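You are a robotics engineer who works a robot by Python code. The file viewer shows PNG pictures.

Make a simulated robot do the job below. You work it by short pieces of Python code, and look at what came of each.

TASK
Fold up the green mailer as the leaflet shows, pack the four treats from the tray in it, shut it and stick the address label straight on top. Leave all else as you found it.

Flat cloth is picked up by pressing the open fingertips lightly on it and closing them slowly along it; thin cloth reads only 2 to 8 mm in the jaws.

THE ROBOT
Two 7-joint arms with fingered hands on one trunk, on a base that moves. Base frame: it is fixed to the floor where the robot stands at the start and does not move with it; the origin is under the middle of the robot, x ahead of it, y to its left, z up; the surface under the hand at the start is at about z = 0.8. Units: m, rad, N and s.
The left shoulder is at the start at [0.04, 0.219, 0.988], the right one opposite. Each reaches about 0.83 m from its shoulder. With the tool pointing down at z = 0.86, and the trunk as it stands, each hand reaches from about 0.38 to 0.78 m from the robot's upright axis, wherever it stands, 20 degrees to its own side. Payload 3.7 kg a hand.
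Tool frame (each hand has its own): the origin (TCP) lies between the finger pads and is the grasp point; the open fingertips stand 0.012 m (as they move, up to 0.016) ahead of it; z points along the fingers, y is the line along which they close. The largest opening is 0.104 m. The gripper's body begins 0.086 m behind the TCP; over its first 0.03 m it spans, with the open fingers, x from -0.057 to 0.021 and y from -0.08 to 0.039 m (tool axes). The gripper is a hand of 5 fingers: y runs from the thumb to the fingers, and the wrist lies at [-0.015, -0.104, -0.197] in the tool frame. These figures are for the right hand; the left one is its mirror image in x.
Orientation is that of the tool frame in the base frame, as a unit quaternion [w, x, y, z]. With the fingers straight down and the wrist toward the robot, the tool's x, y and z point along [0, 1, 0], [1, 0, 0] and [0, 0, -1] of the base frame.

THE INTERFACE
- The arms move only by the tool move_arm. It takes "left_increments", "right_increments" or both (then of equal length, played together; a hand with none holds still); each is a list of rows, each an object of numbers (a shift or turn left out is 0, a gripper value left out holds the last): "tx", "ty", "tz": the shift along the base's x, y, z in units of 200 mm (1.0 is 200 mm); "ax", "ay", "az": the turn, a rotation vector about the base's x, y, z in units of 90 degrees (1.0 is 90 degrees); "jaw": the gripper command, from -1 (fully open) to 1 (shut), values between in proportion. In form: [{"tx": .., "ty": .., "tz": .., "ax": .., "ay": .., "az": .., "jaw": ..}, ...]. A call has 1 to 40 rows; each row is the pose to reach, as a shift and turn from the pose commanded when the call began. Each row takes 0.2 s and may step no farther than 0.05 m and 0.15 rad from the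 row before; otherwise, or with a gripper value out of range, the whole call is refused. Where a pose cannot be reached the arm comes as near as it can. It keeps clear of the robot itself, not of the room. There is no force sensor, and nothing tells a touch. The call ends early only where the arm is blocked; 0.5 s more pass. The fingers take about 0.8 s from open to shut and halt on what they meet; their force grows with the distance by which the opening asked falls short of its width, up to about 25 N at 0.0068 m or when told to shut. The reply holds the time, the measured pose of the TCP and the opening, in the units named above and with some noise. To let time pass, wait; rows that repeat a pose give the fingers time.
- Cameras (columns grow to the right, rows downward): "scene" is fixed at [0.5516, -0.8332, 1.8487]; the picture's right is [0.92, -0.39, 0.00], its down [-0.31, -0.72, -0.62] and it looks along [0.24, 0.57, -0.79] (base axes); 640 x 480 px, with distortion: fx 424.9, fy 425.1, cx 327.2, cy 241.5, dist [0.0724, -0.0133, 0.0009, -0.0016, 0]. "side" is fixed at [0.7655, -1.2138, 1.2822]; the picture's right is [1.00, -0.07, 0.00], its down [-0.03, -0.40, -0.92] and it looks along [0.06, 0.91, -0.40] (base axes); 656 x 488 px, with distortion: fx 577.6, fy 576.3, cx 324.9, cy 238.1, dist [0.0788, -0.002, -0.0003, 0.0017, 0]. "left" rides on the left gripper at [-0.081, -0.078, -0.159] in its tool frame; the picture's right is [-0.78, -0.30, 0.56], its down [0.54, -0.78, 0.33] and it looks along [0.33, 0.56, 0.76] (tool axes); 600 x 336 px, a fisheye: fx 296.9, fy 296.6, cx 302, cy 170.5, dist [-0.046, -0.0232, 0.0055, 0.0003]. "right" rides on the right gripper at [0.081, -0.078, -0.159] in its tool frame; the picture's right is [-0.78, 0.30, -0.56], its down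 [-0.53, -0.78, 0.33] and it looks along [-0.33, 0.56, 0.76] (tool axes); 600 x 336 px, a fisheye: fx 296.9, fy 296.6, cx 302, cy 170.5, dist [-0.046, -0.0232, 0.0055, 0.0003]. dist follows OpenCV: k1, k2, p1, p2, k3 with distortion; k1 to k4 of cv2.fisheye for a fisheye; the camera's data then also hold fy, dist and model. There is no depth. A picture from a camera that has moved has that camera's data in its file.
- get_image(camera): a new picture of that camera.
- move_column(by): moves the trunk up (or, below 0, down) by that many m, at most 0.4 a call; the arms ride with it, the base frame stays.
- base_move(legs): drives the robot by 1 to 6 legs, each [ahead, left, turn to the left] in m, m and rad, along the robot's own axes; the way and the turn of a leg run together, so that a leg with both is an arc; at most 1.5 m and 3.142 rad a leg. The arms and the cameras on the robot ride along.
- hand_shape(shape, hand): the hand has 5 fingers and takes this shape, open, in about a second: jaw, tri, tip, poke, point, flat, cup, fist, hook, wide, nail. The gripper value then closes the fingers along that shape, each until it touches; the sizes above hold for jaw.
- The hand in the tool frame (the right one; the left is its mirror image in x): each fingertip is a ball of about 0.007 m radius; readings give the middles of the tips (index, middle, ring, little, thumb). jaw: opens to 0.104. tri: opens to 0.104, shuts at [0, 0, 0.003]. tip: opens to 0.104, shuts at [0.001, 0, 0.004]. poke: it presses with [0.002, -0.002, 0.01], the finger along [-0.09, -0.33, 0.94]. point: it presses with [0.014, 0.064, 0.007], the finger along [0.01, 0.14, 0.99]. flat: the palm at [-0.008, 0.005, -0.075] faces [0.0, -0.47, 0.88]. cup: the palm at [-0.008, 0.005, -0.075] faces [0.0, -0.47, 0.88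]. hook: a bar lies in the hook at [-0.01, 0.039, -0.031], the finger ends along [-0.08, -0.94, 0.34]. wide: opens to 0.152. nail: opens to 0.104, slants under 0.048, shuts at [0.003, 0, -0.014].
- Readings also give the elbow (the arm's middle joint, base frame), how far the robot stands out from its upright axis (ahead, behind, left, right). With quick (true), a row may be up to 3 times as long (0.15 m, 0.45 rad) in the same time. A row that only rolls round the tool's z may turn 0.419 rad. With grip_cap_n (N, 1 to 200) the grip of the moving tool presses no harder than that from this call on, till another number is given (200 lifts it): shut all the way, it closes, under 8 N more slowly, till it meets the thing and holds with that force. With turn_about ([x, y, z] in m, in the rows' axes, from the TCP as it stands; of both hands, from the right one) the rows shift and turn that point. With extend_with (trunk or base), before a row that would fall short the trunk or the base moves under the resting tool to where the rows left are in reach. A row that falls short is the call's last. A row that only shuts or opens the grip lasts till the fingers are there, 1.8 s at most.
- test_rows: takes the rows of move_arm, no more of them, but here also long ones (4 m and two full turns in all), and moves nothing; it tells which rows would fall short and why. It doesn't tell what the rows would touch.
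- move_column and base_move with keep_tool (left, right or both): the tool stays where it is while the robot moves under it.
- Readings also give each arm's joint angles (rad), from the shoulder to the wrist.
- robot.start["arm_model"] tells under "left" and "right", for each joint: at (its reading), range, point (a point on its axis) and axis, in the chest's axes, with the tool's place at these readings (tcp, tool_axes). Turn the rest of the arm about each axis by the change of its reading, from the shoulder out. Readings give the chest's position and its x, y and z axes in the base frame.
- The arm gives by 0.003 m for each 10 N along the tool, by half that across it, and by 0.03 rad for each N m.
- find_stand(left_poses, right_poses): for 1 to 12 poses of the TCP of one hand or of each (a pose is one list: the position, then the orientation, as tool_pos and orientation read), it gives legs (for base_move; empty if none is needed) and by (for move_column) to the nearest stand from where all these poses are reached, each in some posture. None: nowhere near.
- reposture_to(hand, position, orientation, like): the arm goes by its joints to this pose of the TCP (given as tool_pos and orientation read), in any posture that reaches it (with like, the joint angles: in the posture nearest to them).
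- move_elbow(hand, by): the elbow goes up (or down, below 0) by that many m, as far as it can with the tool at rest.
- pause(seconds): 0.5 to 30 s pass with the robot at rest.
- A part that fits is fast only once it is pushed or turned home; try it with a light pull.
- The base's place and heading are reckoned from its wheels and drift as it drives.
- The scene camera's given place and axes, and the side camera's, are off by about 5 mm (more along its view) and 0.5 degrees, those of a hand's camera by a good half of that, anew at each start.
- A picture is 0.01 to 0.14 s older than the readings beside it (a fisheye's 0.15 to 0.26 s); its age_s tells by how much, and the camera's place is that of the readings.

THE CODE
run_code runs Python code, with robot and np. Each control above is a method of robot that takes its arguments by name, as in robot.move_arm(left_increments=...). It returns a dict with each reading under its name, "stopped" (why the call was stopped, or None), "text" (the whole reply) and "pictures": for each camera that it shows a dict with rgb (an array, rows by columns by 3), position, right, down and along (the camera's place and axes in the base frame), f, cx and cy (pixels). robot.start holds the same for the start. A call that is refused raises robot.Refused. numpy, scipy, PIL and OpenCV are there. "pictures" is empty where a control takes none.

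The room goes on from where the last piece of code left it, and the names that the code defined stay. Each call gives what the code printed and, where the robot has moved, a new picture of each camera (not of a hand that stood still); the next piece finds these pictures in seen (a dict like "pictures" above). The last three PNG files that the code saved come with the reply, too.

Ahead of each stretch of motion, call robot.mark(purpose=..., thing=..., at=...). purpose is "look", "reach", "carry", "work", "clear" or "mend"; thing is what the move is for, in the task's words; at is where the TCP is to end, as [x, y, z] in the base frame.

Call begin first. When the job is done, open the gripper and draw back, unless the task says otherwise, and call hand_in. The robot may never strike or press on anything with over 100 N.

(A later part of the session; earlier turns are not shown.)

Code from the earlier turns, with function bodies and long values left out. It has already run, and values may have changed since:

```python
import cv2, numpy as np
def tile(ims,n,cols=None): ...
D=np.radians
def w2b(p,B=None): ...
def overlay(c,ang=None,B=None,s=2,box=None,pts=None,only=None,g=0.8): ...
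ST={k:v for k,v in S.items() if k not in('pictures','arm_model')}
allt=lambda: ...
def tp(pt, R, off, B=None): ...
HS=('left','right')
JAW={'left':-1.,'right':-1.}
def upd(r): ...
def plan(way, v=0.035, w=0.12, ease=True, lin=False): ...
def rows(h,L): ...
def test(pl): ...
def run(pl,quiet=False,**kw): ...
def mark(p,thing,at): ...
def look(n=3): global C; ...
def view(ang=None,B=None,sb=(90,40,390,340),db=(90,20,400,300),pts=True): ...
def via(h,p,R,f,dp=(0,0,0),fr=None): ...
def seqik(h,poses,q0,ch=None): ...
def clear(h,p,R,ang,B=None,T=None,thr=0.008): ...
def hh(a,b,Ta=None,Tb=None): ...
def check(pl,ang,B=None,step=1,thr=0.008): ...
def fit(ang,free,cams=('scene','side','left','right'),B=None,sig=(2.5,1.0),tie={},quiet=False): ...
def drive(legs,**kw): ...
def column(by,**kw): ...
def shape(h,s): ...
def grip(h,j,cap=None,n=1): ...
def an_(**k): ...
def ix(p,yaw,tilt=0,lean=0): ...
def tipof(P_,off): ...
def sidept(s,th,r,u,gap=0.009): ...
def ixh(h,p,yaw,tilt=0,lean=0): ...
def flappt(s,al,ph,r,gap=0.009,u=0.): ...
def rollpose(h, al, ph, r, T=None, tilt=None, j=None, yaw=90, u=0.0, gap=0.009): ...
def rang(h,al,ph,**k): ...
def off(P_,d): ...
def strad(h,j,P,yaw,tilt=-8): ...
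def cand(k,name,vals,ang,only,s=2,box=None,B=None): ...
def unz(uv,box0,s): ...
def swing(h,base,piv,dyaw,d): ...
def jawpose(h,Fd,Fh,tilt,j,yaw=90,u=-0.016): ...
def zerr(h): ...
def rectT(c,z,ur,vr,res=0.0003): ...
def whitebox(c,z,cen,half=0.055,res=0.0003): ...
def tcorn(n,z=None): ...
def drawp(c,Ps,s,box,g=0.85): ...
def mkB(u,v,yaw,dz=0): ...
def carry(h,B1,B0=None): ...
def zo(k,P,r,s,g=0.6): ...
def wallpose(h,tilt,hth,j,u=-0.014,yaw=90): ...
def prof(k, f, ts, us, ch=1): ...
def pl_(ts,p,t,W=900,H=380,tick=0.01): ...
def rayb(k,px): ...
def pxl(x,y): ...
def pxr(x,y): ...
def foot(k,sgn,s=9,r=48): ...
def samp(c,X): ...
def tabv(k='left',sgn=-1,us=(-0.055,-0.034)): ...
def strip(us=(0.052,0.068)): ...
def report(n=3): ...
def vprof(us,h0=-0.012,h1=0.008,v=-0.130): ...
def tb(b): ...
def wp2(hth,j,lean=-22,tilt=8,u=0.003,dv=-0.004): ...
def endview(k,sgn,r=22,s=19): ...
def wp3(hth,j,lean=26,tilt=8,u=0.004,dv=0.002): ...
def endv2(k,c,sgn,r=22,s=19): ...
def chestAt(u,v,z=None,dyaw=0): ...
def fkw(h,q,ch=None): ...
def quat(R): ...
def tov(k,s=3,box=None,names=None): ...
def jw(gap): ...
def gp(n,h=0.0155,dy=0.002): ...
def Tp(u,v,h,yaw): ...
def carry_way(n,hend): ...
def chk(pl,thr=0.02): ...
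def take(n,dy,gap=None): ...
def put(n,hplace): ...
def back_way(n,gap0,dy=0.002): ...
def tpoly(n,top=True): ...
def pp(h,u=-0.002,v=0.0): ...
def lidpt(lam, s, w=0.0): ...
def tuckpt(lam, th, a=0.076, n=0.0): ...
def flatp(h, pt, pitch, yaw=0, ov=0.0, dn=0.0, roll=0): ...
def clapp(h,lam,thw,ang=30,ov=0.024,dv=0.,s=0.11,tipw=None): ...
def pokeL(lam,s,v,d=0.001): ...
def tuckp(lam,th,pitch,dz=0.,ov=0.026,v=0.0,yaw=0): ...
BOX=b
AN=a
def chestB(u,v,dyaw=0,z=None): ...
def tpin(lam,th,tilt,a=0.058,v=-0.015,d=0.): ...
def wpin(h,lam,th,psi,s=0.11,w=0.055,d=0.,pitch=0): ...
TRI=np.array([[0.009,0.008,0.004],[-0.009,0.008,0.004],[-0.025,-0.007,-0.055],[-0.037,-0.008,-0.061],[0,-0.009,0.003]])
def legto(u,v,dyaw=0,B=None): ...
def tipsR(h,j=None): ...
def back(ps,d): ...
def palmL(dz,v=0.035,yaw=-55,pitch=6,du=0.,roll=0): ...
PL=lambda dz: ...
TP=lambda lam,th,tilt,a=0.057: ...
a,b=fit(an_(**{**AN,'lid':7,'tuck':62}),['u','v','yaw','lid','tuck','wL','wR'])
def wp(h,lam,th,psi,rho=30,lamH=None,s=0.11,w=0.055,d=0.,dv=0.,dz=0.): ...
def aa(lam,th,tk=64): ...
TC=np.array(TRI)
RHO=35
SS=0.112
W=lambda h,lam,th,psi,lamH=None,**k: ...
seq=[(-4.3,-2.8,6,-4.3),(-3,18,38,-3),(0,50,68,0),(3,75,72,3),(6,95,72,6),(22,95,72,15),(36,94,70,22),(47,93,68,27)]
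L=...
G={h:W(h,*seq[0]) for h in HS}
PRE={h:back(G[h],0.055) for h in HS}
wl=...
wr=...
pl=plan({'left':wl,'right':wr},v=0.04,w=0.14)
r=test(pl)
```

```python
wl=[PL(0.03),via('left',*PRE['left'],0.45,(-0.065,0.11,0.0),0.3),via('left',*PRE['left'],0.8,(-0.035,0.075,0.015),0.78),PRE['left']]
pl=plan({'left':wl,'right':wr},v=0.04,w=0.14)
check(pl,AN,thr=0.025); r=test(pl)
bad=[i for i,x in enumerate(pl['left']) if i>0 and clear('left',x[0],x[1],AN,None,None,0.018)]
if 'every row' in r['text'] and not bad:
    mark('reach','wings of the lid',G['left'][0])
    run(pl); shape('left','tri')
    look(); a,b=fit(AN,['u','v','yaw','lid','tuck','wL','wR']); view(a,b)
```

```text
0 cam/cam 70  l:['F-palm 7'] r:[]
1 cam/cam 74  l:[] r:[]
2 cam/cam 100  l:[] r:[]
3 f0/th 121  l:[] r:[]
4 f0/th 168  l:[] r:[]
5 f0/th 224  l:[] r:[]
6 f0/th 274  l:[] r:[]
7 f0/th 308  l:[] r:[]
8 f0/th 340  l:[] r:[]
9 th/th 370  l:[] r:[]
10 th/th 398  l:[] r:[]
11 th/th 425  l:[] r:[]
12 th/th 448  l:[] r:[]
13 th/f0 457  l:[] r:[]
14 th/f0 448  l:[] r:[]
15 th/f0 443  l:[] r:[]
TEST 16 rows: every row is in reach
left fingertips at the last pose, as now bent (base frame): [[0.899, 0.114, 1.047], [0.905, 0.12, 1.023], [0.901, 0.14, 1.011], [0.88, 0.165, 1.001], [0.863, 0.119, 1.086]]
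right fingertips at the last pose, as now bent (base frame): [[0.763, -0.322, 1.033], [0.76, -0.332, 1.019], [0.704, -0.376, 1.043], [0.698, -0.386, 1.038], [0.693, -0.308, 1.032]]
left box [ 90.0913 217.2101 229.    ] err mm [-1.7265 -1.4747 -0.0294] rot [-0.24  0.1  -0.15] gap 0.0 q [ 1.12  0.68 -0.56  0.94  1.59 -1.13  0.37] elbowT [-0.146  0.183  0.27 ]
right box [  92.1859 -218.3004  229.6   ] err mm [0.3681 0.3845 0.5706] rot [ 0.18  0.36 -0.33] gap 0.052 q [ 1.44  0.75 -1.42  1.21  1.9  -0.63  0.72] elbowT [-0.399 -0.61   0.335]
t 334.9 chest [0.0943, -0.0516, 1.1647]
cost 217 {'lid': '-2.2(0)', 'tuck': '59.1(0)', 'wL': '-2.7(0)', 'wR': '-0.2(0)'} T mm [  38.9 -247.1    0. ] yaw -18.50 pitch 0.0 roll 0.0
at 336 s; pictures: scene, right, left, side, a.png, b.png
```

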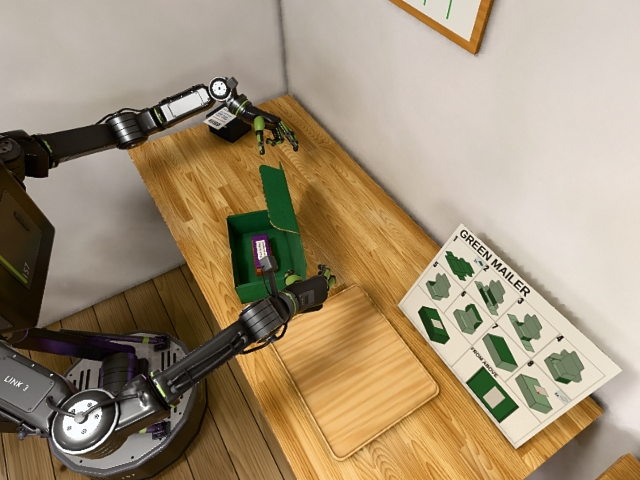

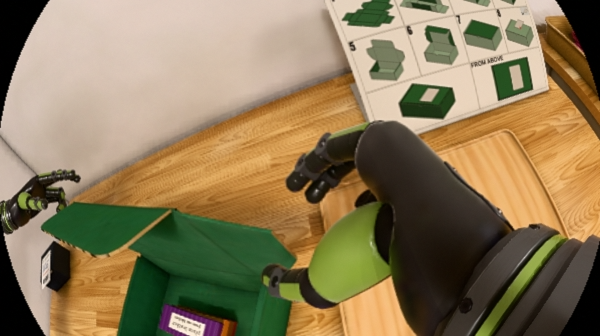

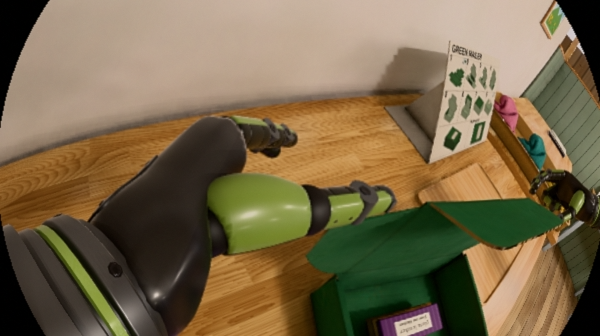

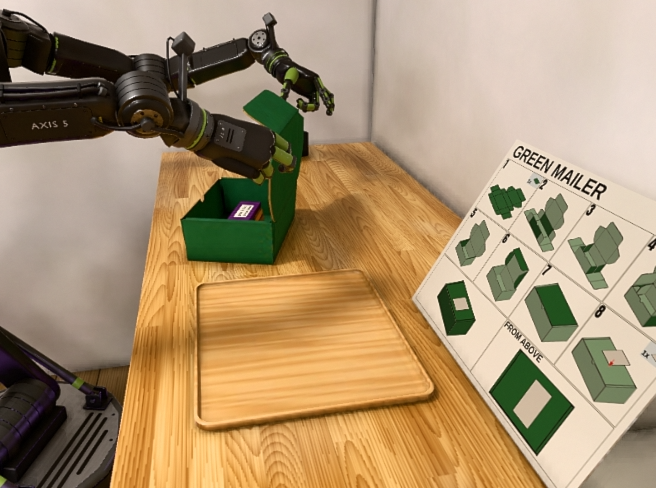

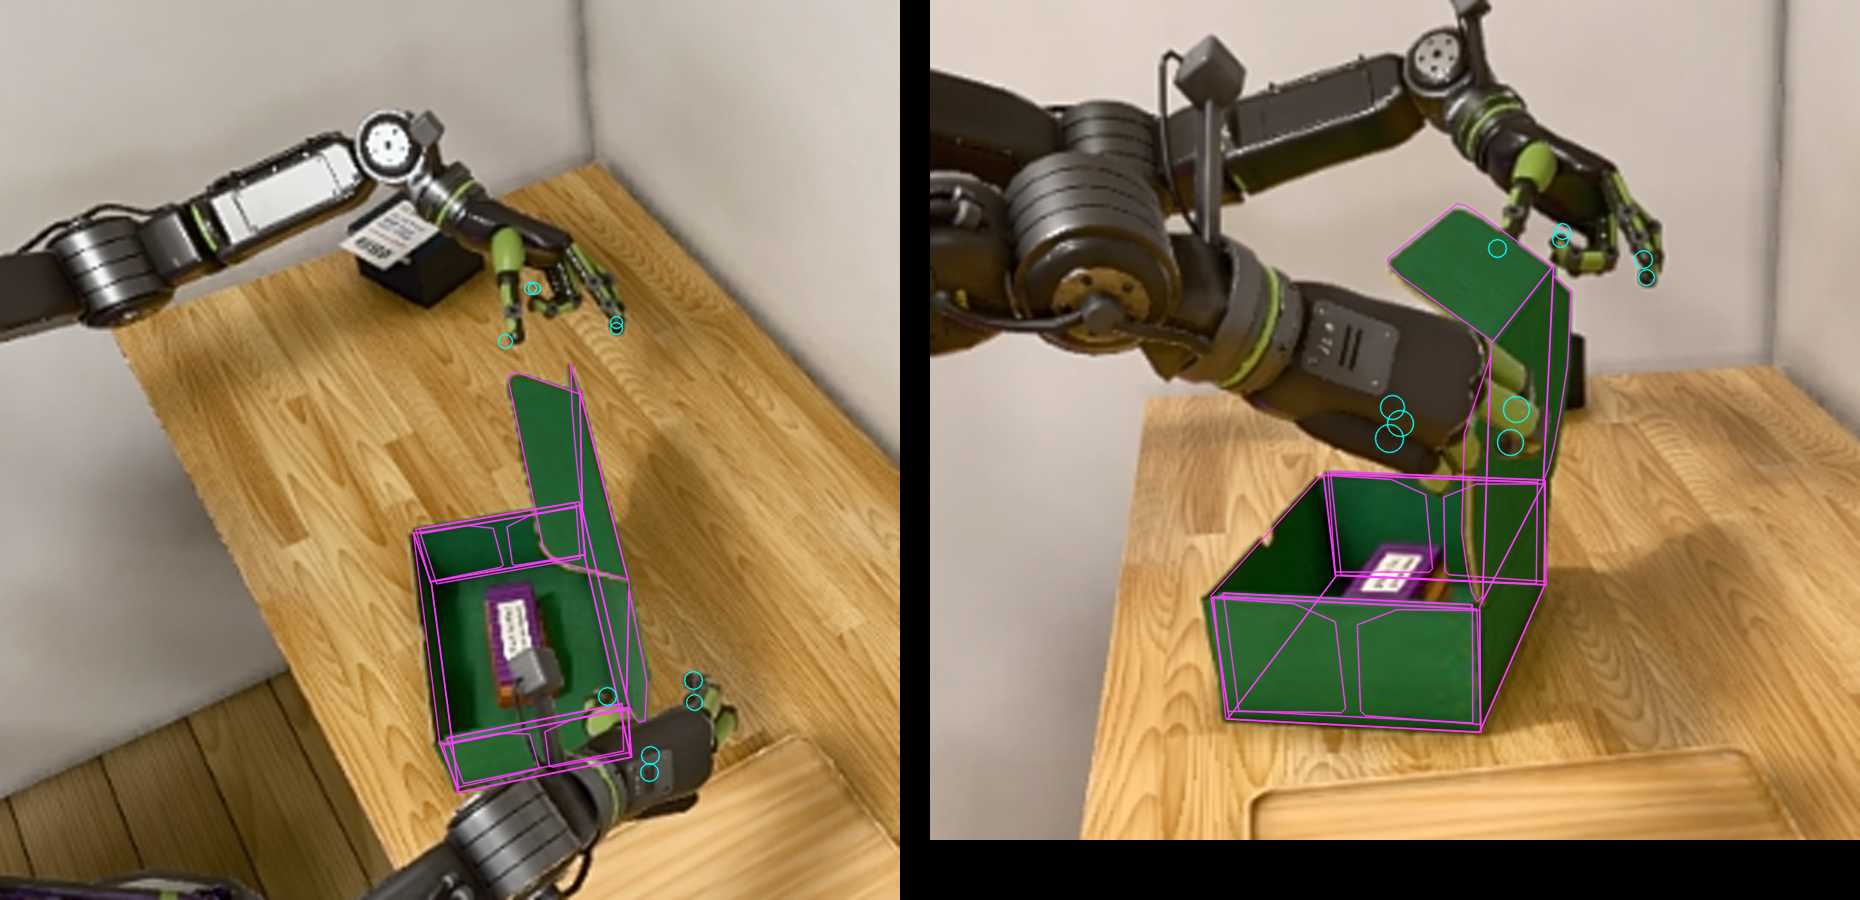

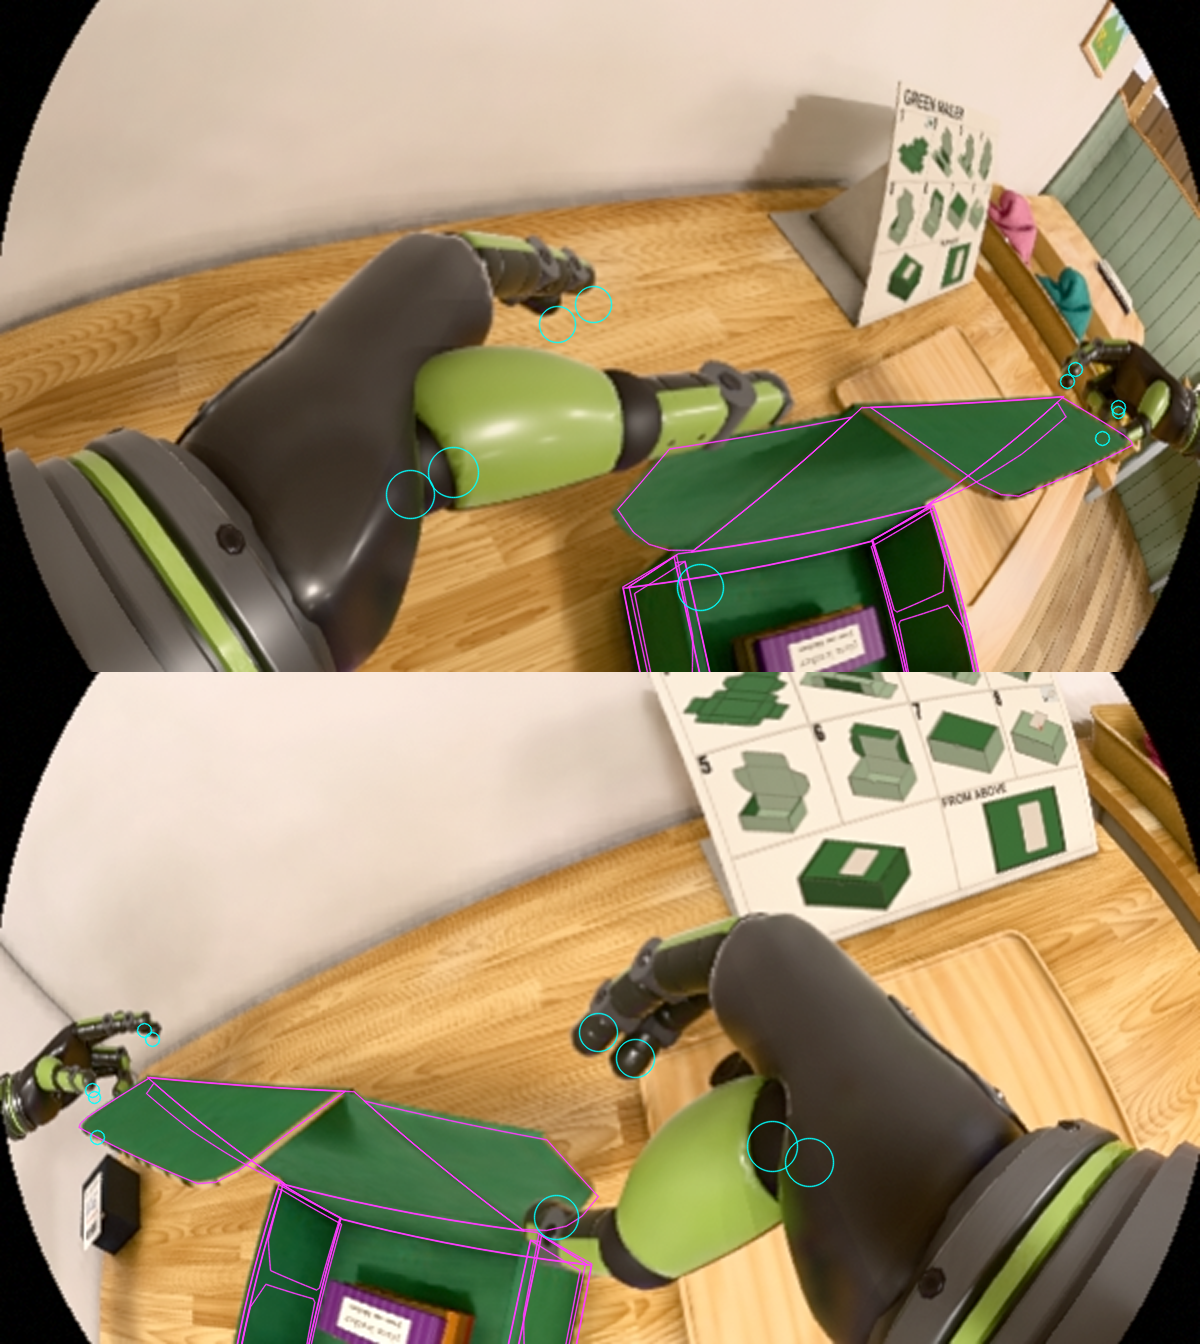

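```python
look(4); a,b=fit(a,['u','v','yaw','lid','tuck','wL','wR','F','B'],B=b)
for cams in(('left',),('right',),('scene','side')):
    fit(a,['lid','wL','wR'],cams,B=b)
tile([overlay(C['side'],a,b,s=7,box=(170,170,310,275)),overlay(C['scene'],a,b,s=7,box=(215,200,330,310))],'a.png')
tile([overlay(C[k],a,b,s=2,pts=allt()) for k in HS],'b.png',1)
```

```text
cost 214 {'lid': '0.3(0)', 'tuck': '58.9(0)', 'wL': '-3.2(0)', 'wR': '0.5(0)', 'F': '90.0(0)', 'B': '86.3(0)'} T mm [  36.6 -246.     0. ] yaw -18.19 pitch 0.0 roll 0.0
cost 29 {'lid': '-0.1(0)', 'wL': '-2.2(1)', 'wR': '-12.6(17)'} T mm [  36.6 -246.     0. ] yaw -18.19 pitch 0.0 roll 0.0
cost 88 {'lid': '0.2(0)', 'wL': '-13.8(35)', 'wR': '1.5(1)'} T mm [  36.6 -246.     0. ] yaw -18.19 pitch 0.0 roll 0.0
cost 95 {'lid': '0.4(0)', 'wL': '-3.4(0)', 'wR': '-0.2(1)'} T mm [  36.6 -246.     0. ] yaw -18.19 pitch 0.0 roll 0.0
at 336 s; pictures: a.png, b.png
```

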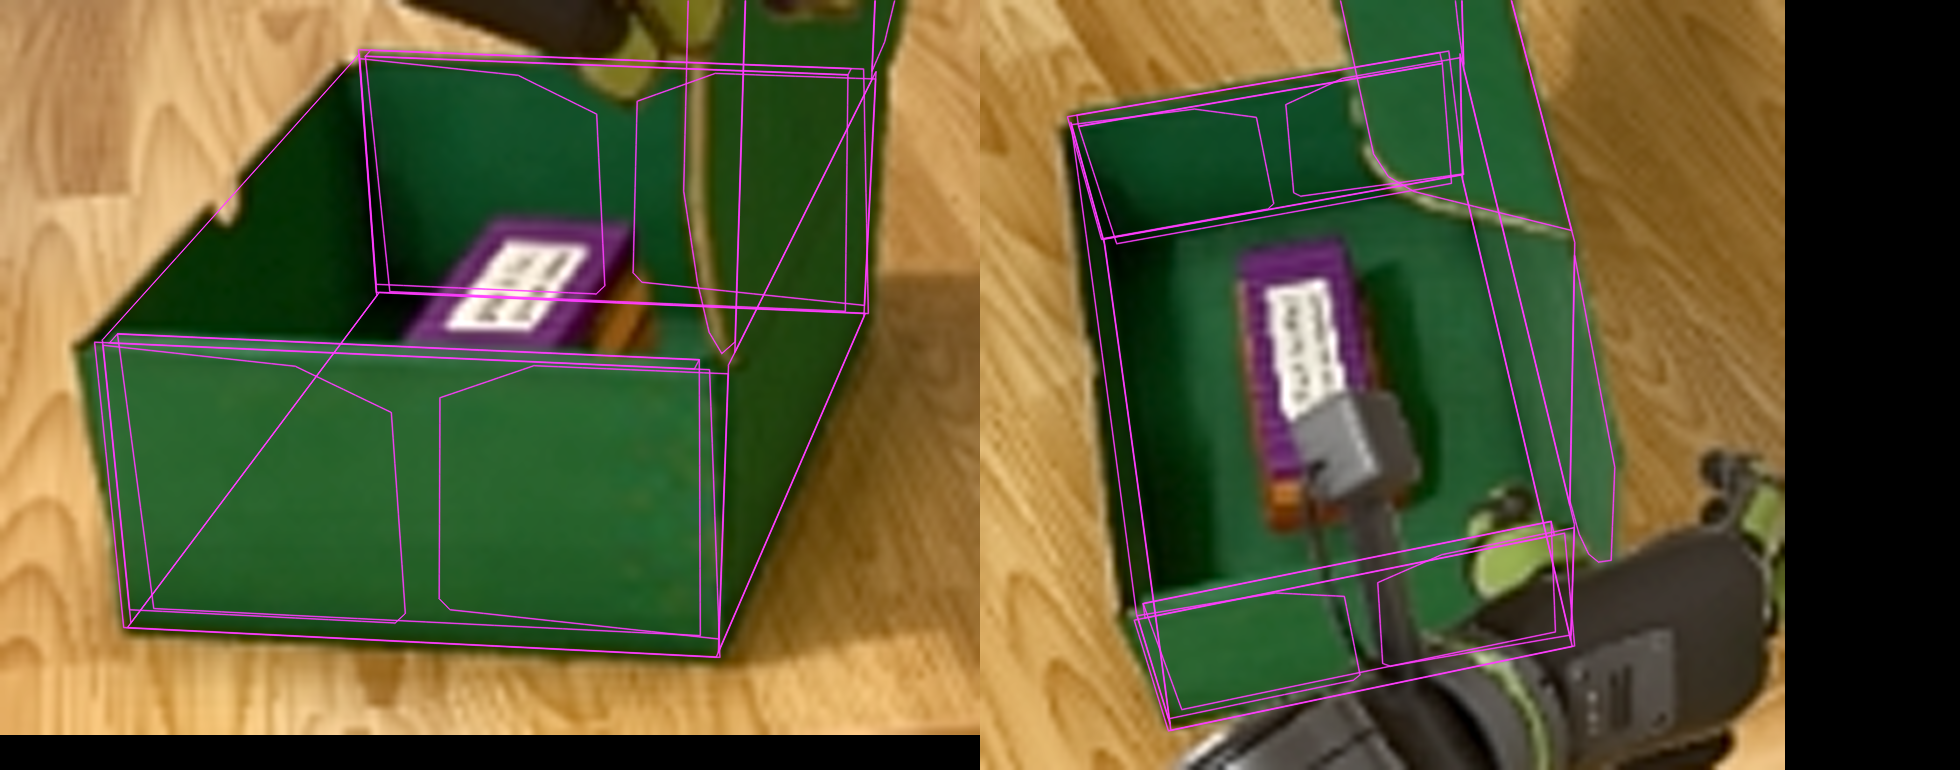

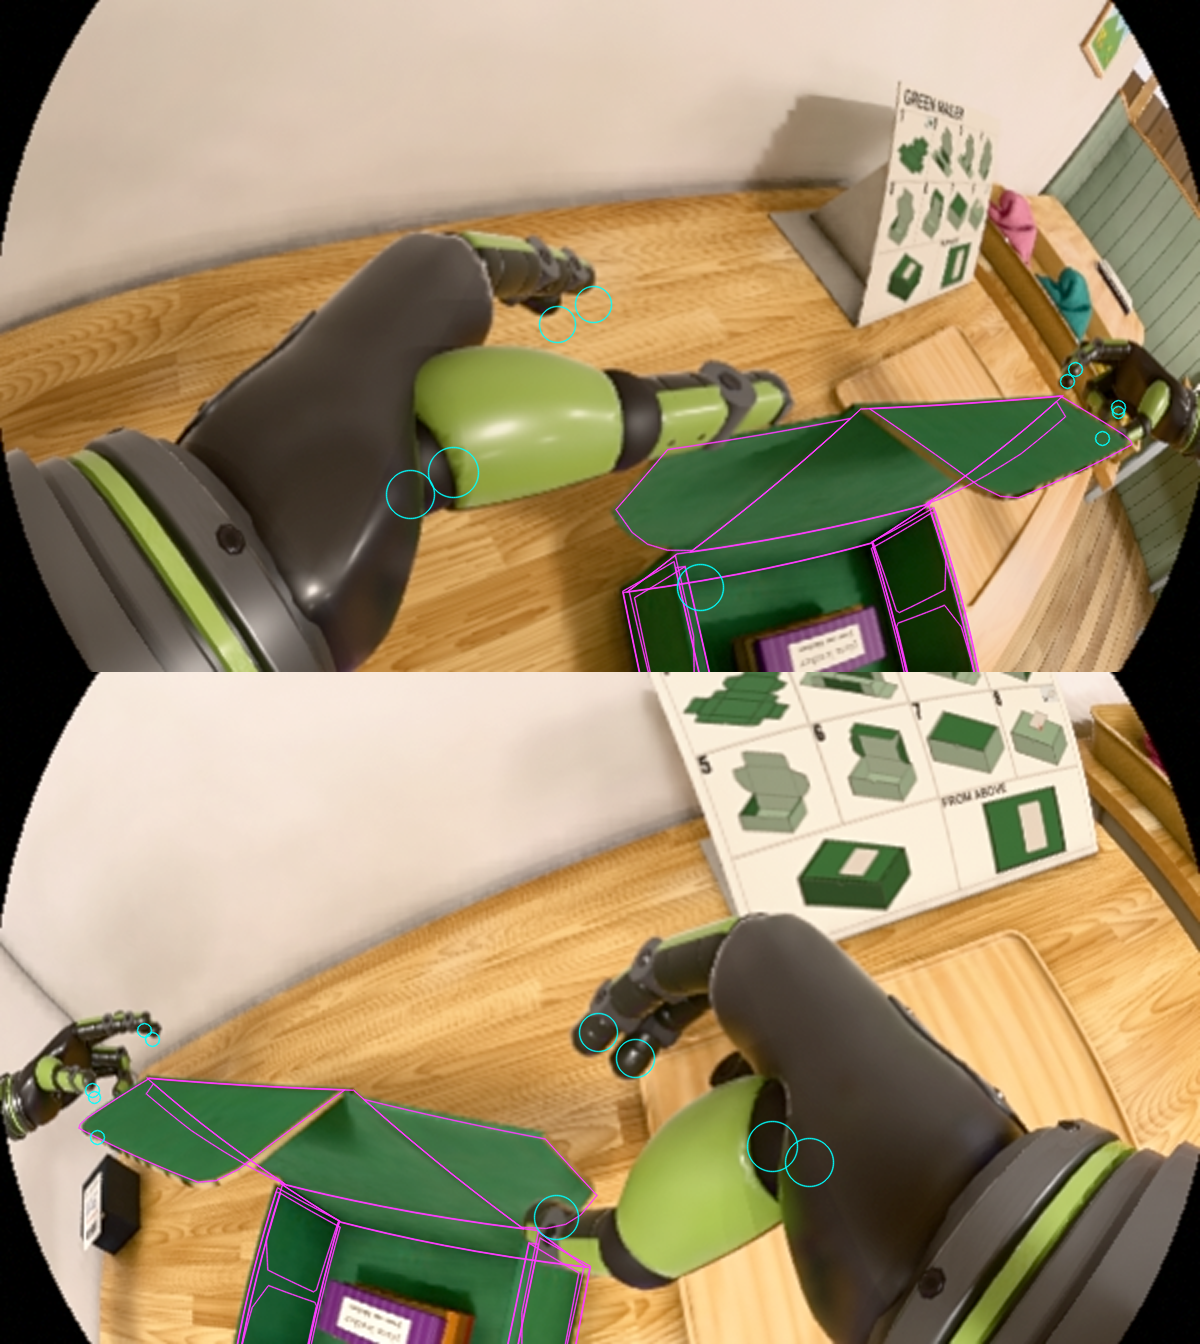

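```python
a,b=fit({**a,'F':87.5,'B':88.5,'lid':-2},['u','v','yaw','lid','tuck','wL','wR'],B=b); BOX.update(b); AN.update(a)
lam0=a['lid']-1.5
G={'left':W('left',lam0,a['wL'],6),'right':W('right',lam0,a['wR'],6)}
pl=plan({h:[back(G[h],0.022)+(0.05,),G[h]+(0.45,)] for h in HS},v=0.02)
r=test(pl)
if 'every row' in r['text']:
    mark('reach','wings of the lid',G['left'][0])
    run(pl)
    look(); view(AN)
```

```text
cost 217 {'lid': '-2.3(0)', 'tuck': '59.6(0)', 'wL': '-2.5(0)', 'wR': '-0.3(0)'} T mm [  38.9 -246.9    0. ] yaw -18.54 pitch 0.0 roll 0.0
TEST 4 rows: every row is in reach
left fingertips at the last pose, as now bent (base frame): [[0.852, 0.05, 1.001], [0.855, 0.06, 0.986], [0.794, 0.119, 1.009], [0.792, 0.131, 1.002], [0.743, 0.058, 1.008]]
right fingertips at the last pose, as now bent (base frame): [[0.768, -0.279, 1.002], [0.764, -0.289, 0.987], [0.711, -0.333, 1.011], [0.706, -0.344, 1.006], [0.702, -0.266, 1.0]]
left box [ 92.2779 172.7392 195.8   ] err mm [-0.6338 -1.1522 -1.5256] rot [-0.24  0.58 -0.03] gap 0.0255 q [ 1.03  0.64 -0.58  1.03  1.53 -1.03  0.45] elbowT [-0.149  0.172  0.246]
right box [  91.2761 -172.2579  198.4   ] err mm [0.492  1.6854 0.9325] rot [-0.06  0.44 -0.32] gap 0.0298 q [ 1.41  0.69 -1.47  1.24  1.79 -0.52  0.84] elbowT [-0.382 -0.6    0.325]
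t 337.8 chest [0.0942, -0.0516, 1.1647]
at 338 s; pictures: scene, right, left, side, a.png, b.png
```

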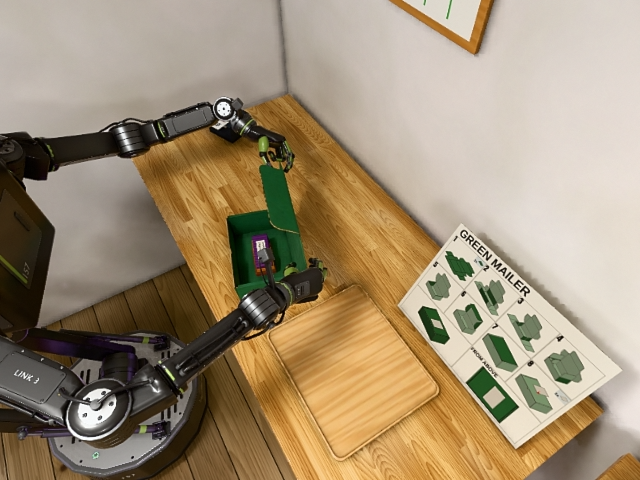

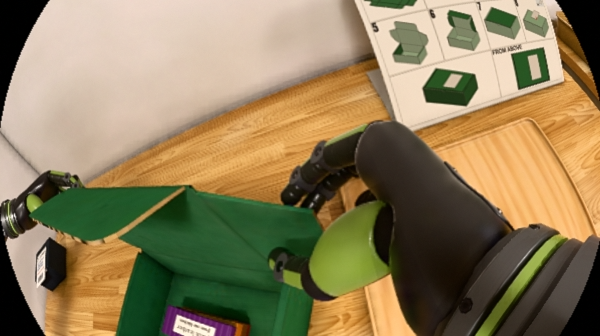

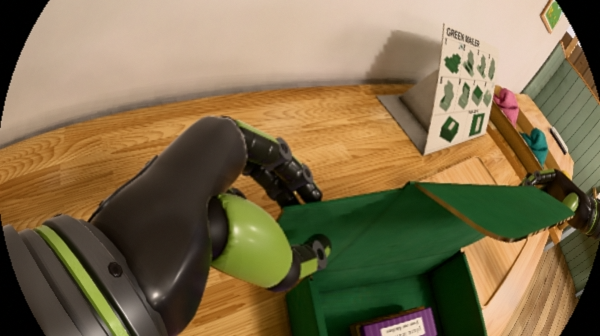

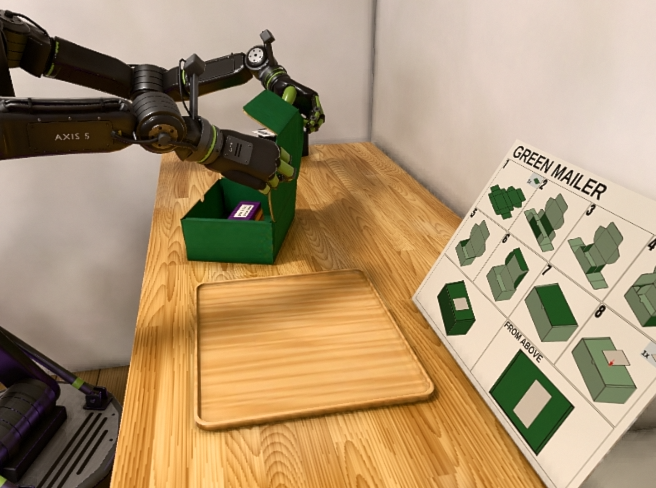

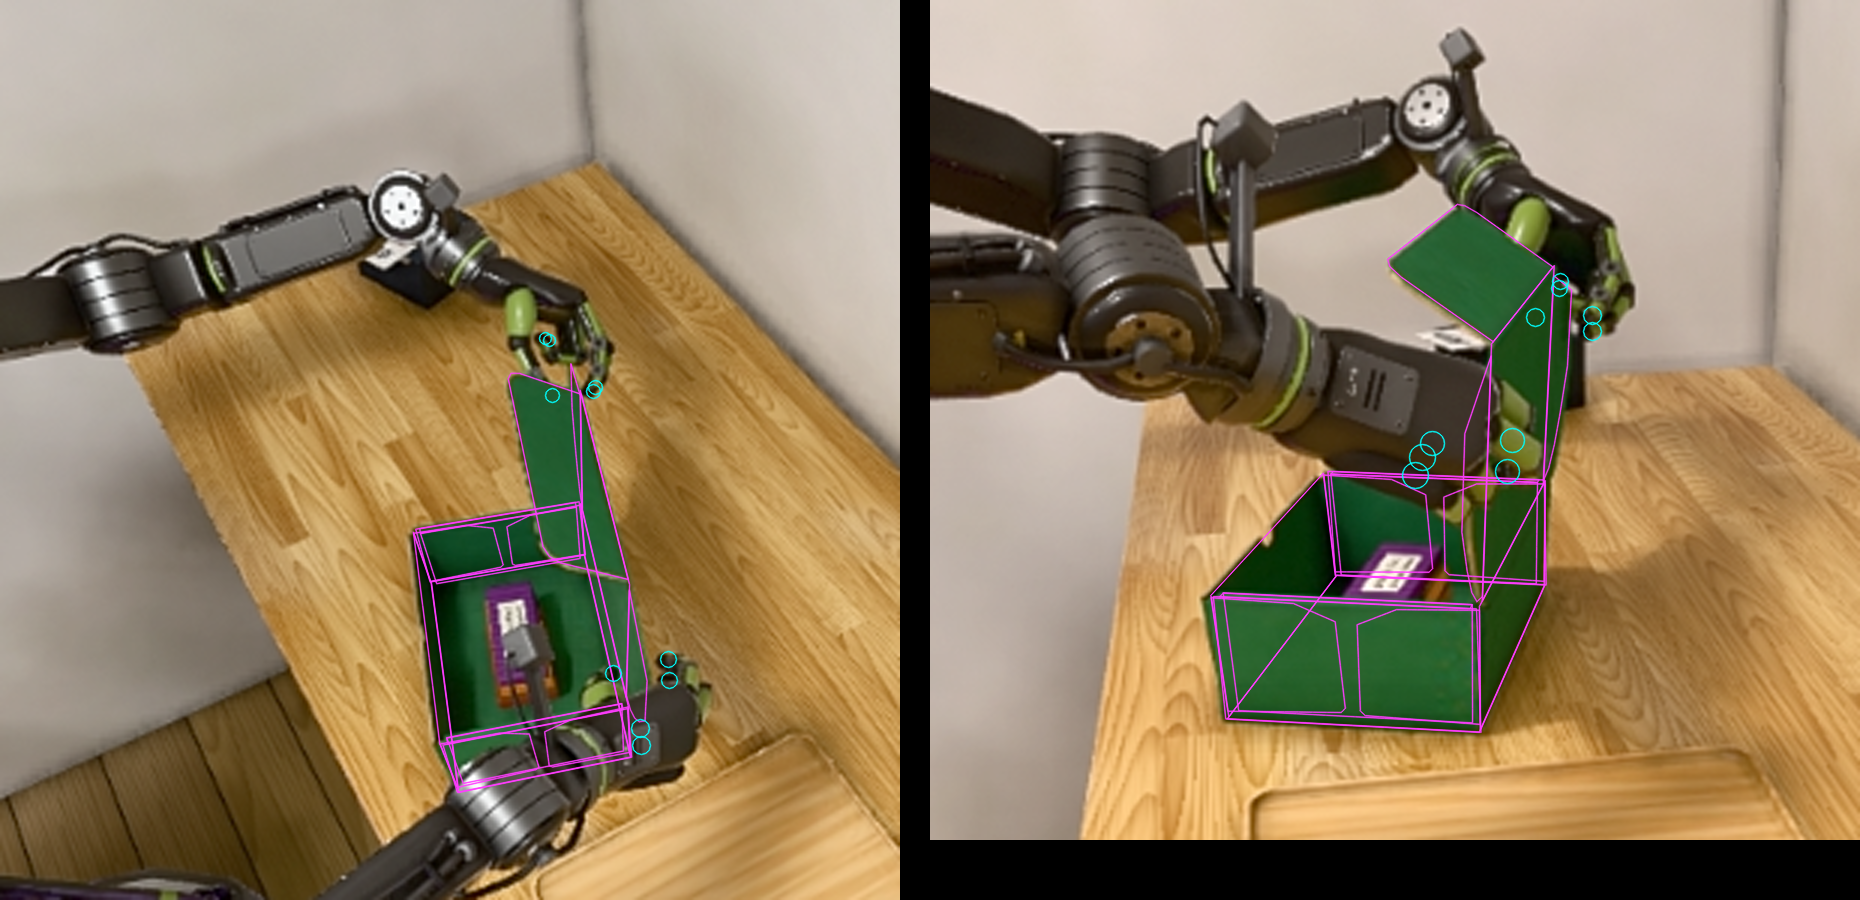

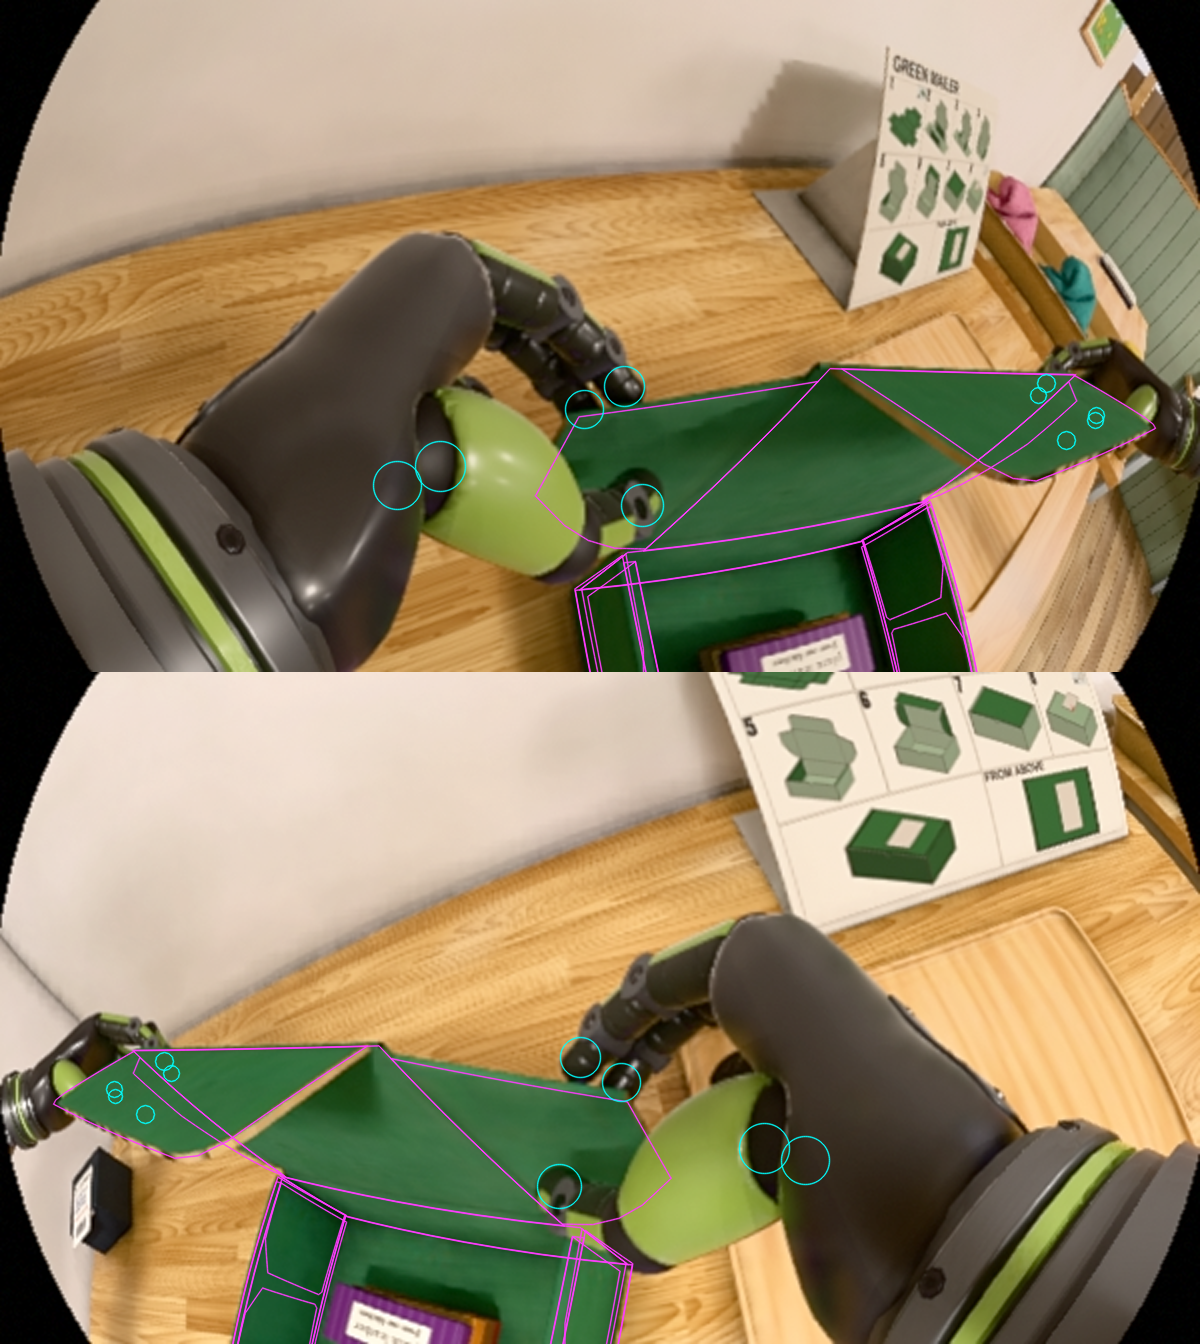

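```python
mark('work','fold the wings of the lid',W('left',-2,32,54)[0])
r=robot.move_arm(left_increments=[{'jaw':1.0}],right_increments=[{'jaw':1.0}]); upd(r); JAW['left']=JAW['right']=1.0
for h in HS: print(h,np.array(ST[h+'_fingertips'])[[0,1,4]])
look(); a,b=fit(AN,['u','v','yaw','lid','wL','wR'])
pl=plan({h:[W(h,-3.6,3,23),W(h,-3,16,38),W(h,-2,32,54)] for h in HS},v=0.015,w=0.1)
r=test(pl)
if 'every row' in r['text']:
    run(pl)
    for h in HS: print(h,np.array(ST[h+'_fingertips'])[[0,1,4]])
    look(); a,b=fit({**AN,'lid':0,'wL':32,'wR':32},['u','v','yaw','lid','wL','wR']); view(a,b)
```

```text
left [[-0.0089  0.0041  0.0048]
 [ 0.0097  0.0067  0.0031]
 [-0.0002 -0.0071  0.0024]]
right [[ 0.0054  0.0036  0.003 ]
 [-0.0103  0.005   0.0039]
 [-0.0013 -0.008   0.0023]]
cost 180 {'lid': '-0.9(0)', 'wL': '-1.6(1)', 'wR': '0.6(1)'} T mm [  39.2 -245.9    0. ] yaw -18.63 pitch 0.0 roll 0.0
TEST 10 rows: every row is in reach
left fingertips at the last pose, as now bent (base frame): [[0.767, 0.056, 1.005], [0.76, 0.066, 0.991], [0.711, 0.1, 1.016], [0.702, 0.107, 1.01], [0.754, 0.054, 1.0]]
right fingertips at the last pose, as now bent (base frame): [[0.708, -0.264, 1.003], [0.7, -0.269, 0.989], [0.643, -0.283, 1.015], [0.632, -0.287, 1.01], [0.699, -0.255, 0.999]]
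left box [ 54.4256 165.1364 198.2   ] err mm [-1.6274  0.5493 -0.538 ] rot [ 0.02  0.55 -0.22] gap 0.0003 q [ 0.79  0.69 -0.65  1.82  0.29 -1.25  1.96] elbowT [-0.186  0.196  0.195]
right box [  55.2046 -164.3018  200.2   ] err mm [-0.8483  0.2853  1.462 ] rot [ 0.27  0.1  -0.13] gap 0.0005 q [ 1.41  0.6  -1.54  1.78  0.38 -1.32  2.64] elbowT [-0.358 -0.582  0.321]
t 342.0 chest [0.0927, -0.0514, 1.1645]
left [[-0.0081  0.0029  0.0033]
 [ 0.0066  0.0082  0.0046]
 [ 0.001  -0.006   0.002 ]]
right [[ 0.0034  0.0041  0.0032]
 [-0.0094  0.0062  0.0046]
 [-0.0038 -0.0069  0.0013]]
cost 171 {'lid': '0.3(0)', 'wL': '25.3(1)', 'wR': '24.7(1)'} T mm [  29.9 -242.3    0. ] yaw -18.47 pitch 0.0 roll 0.0
at 342 s; pictures: scene, right, left, side, a.png, b.png
```

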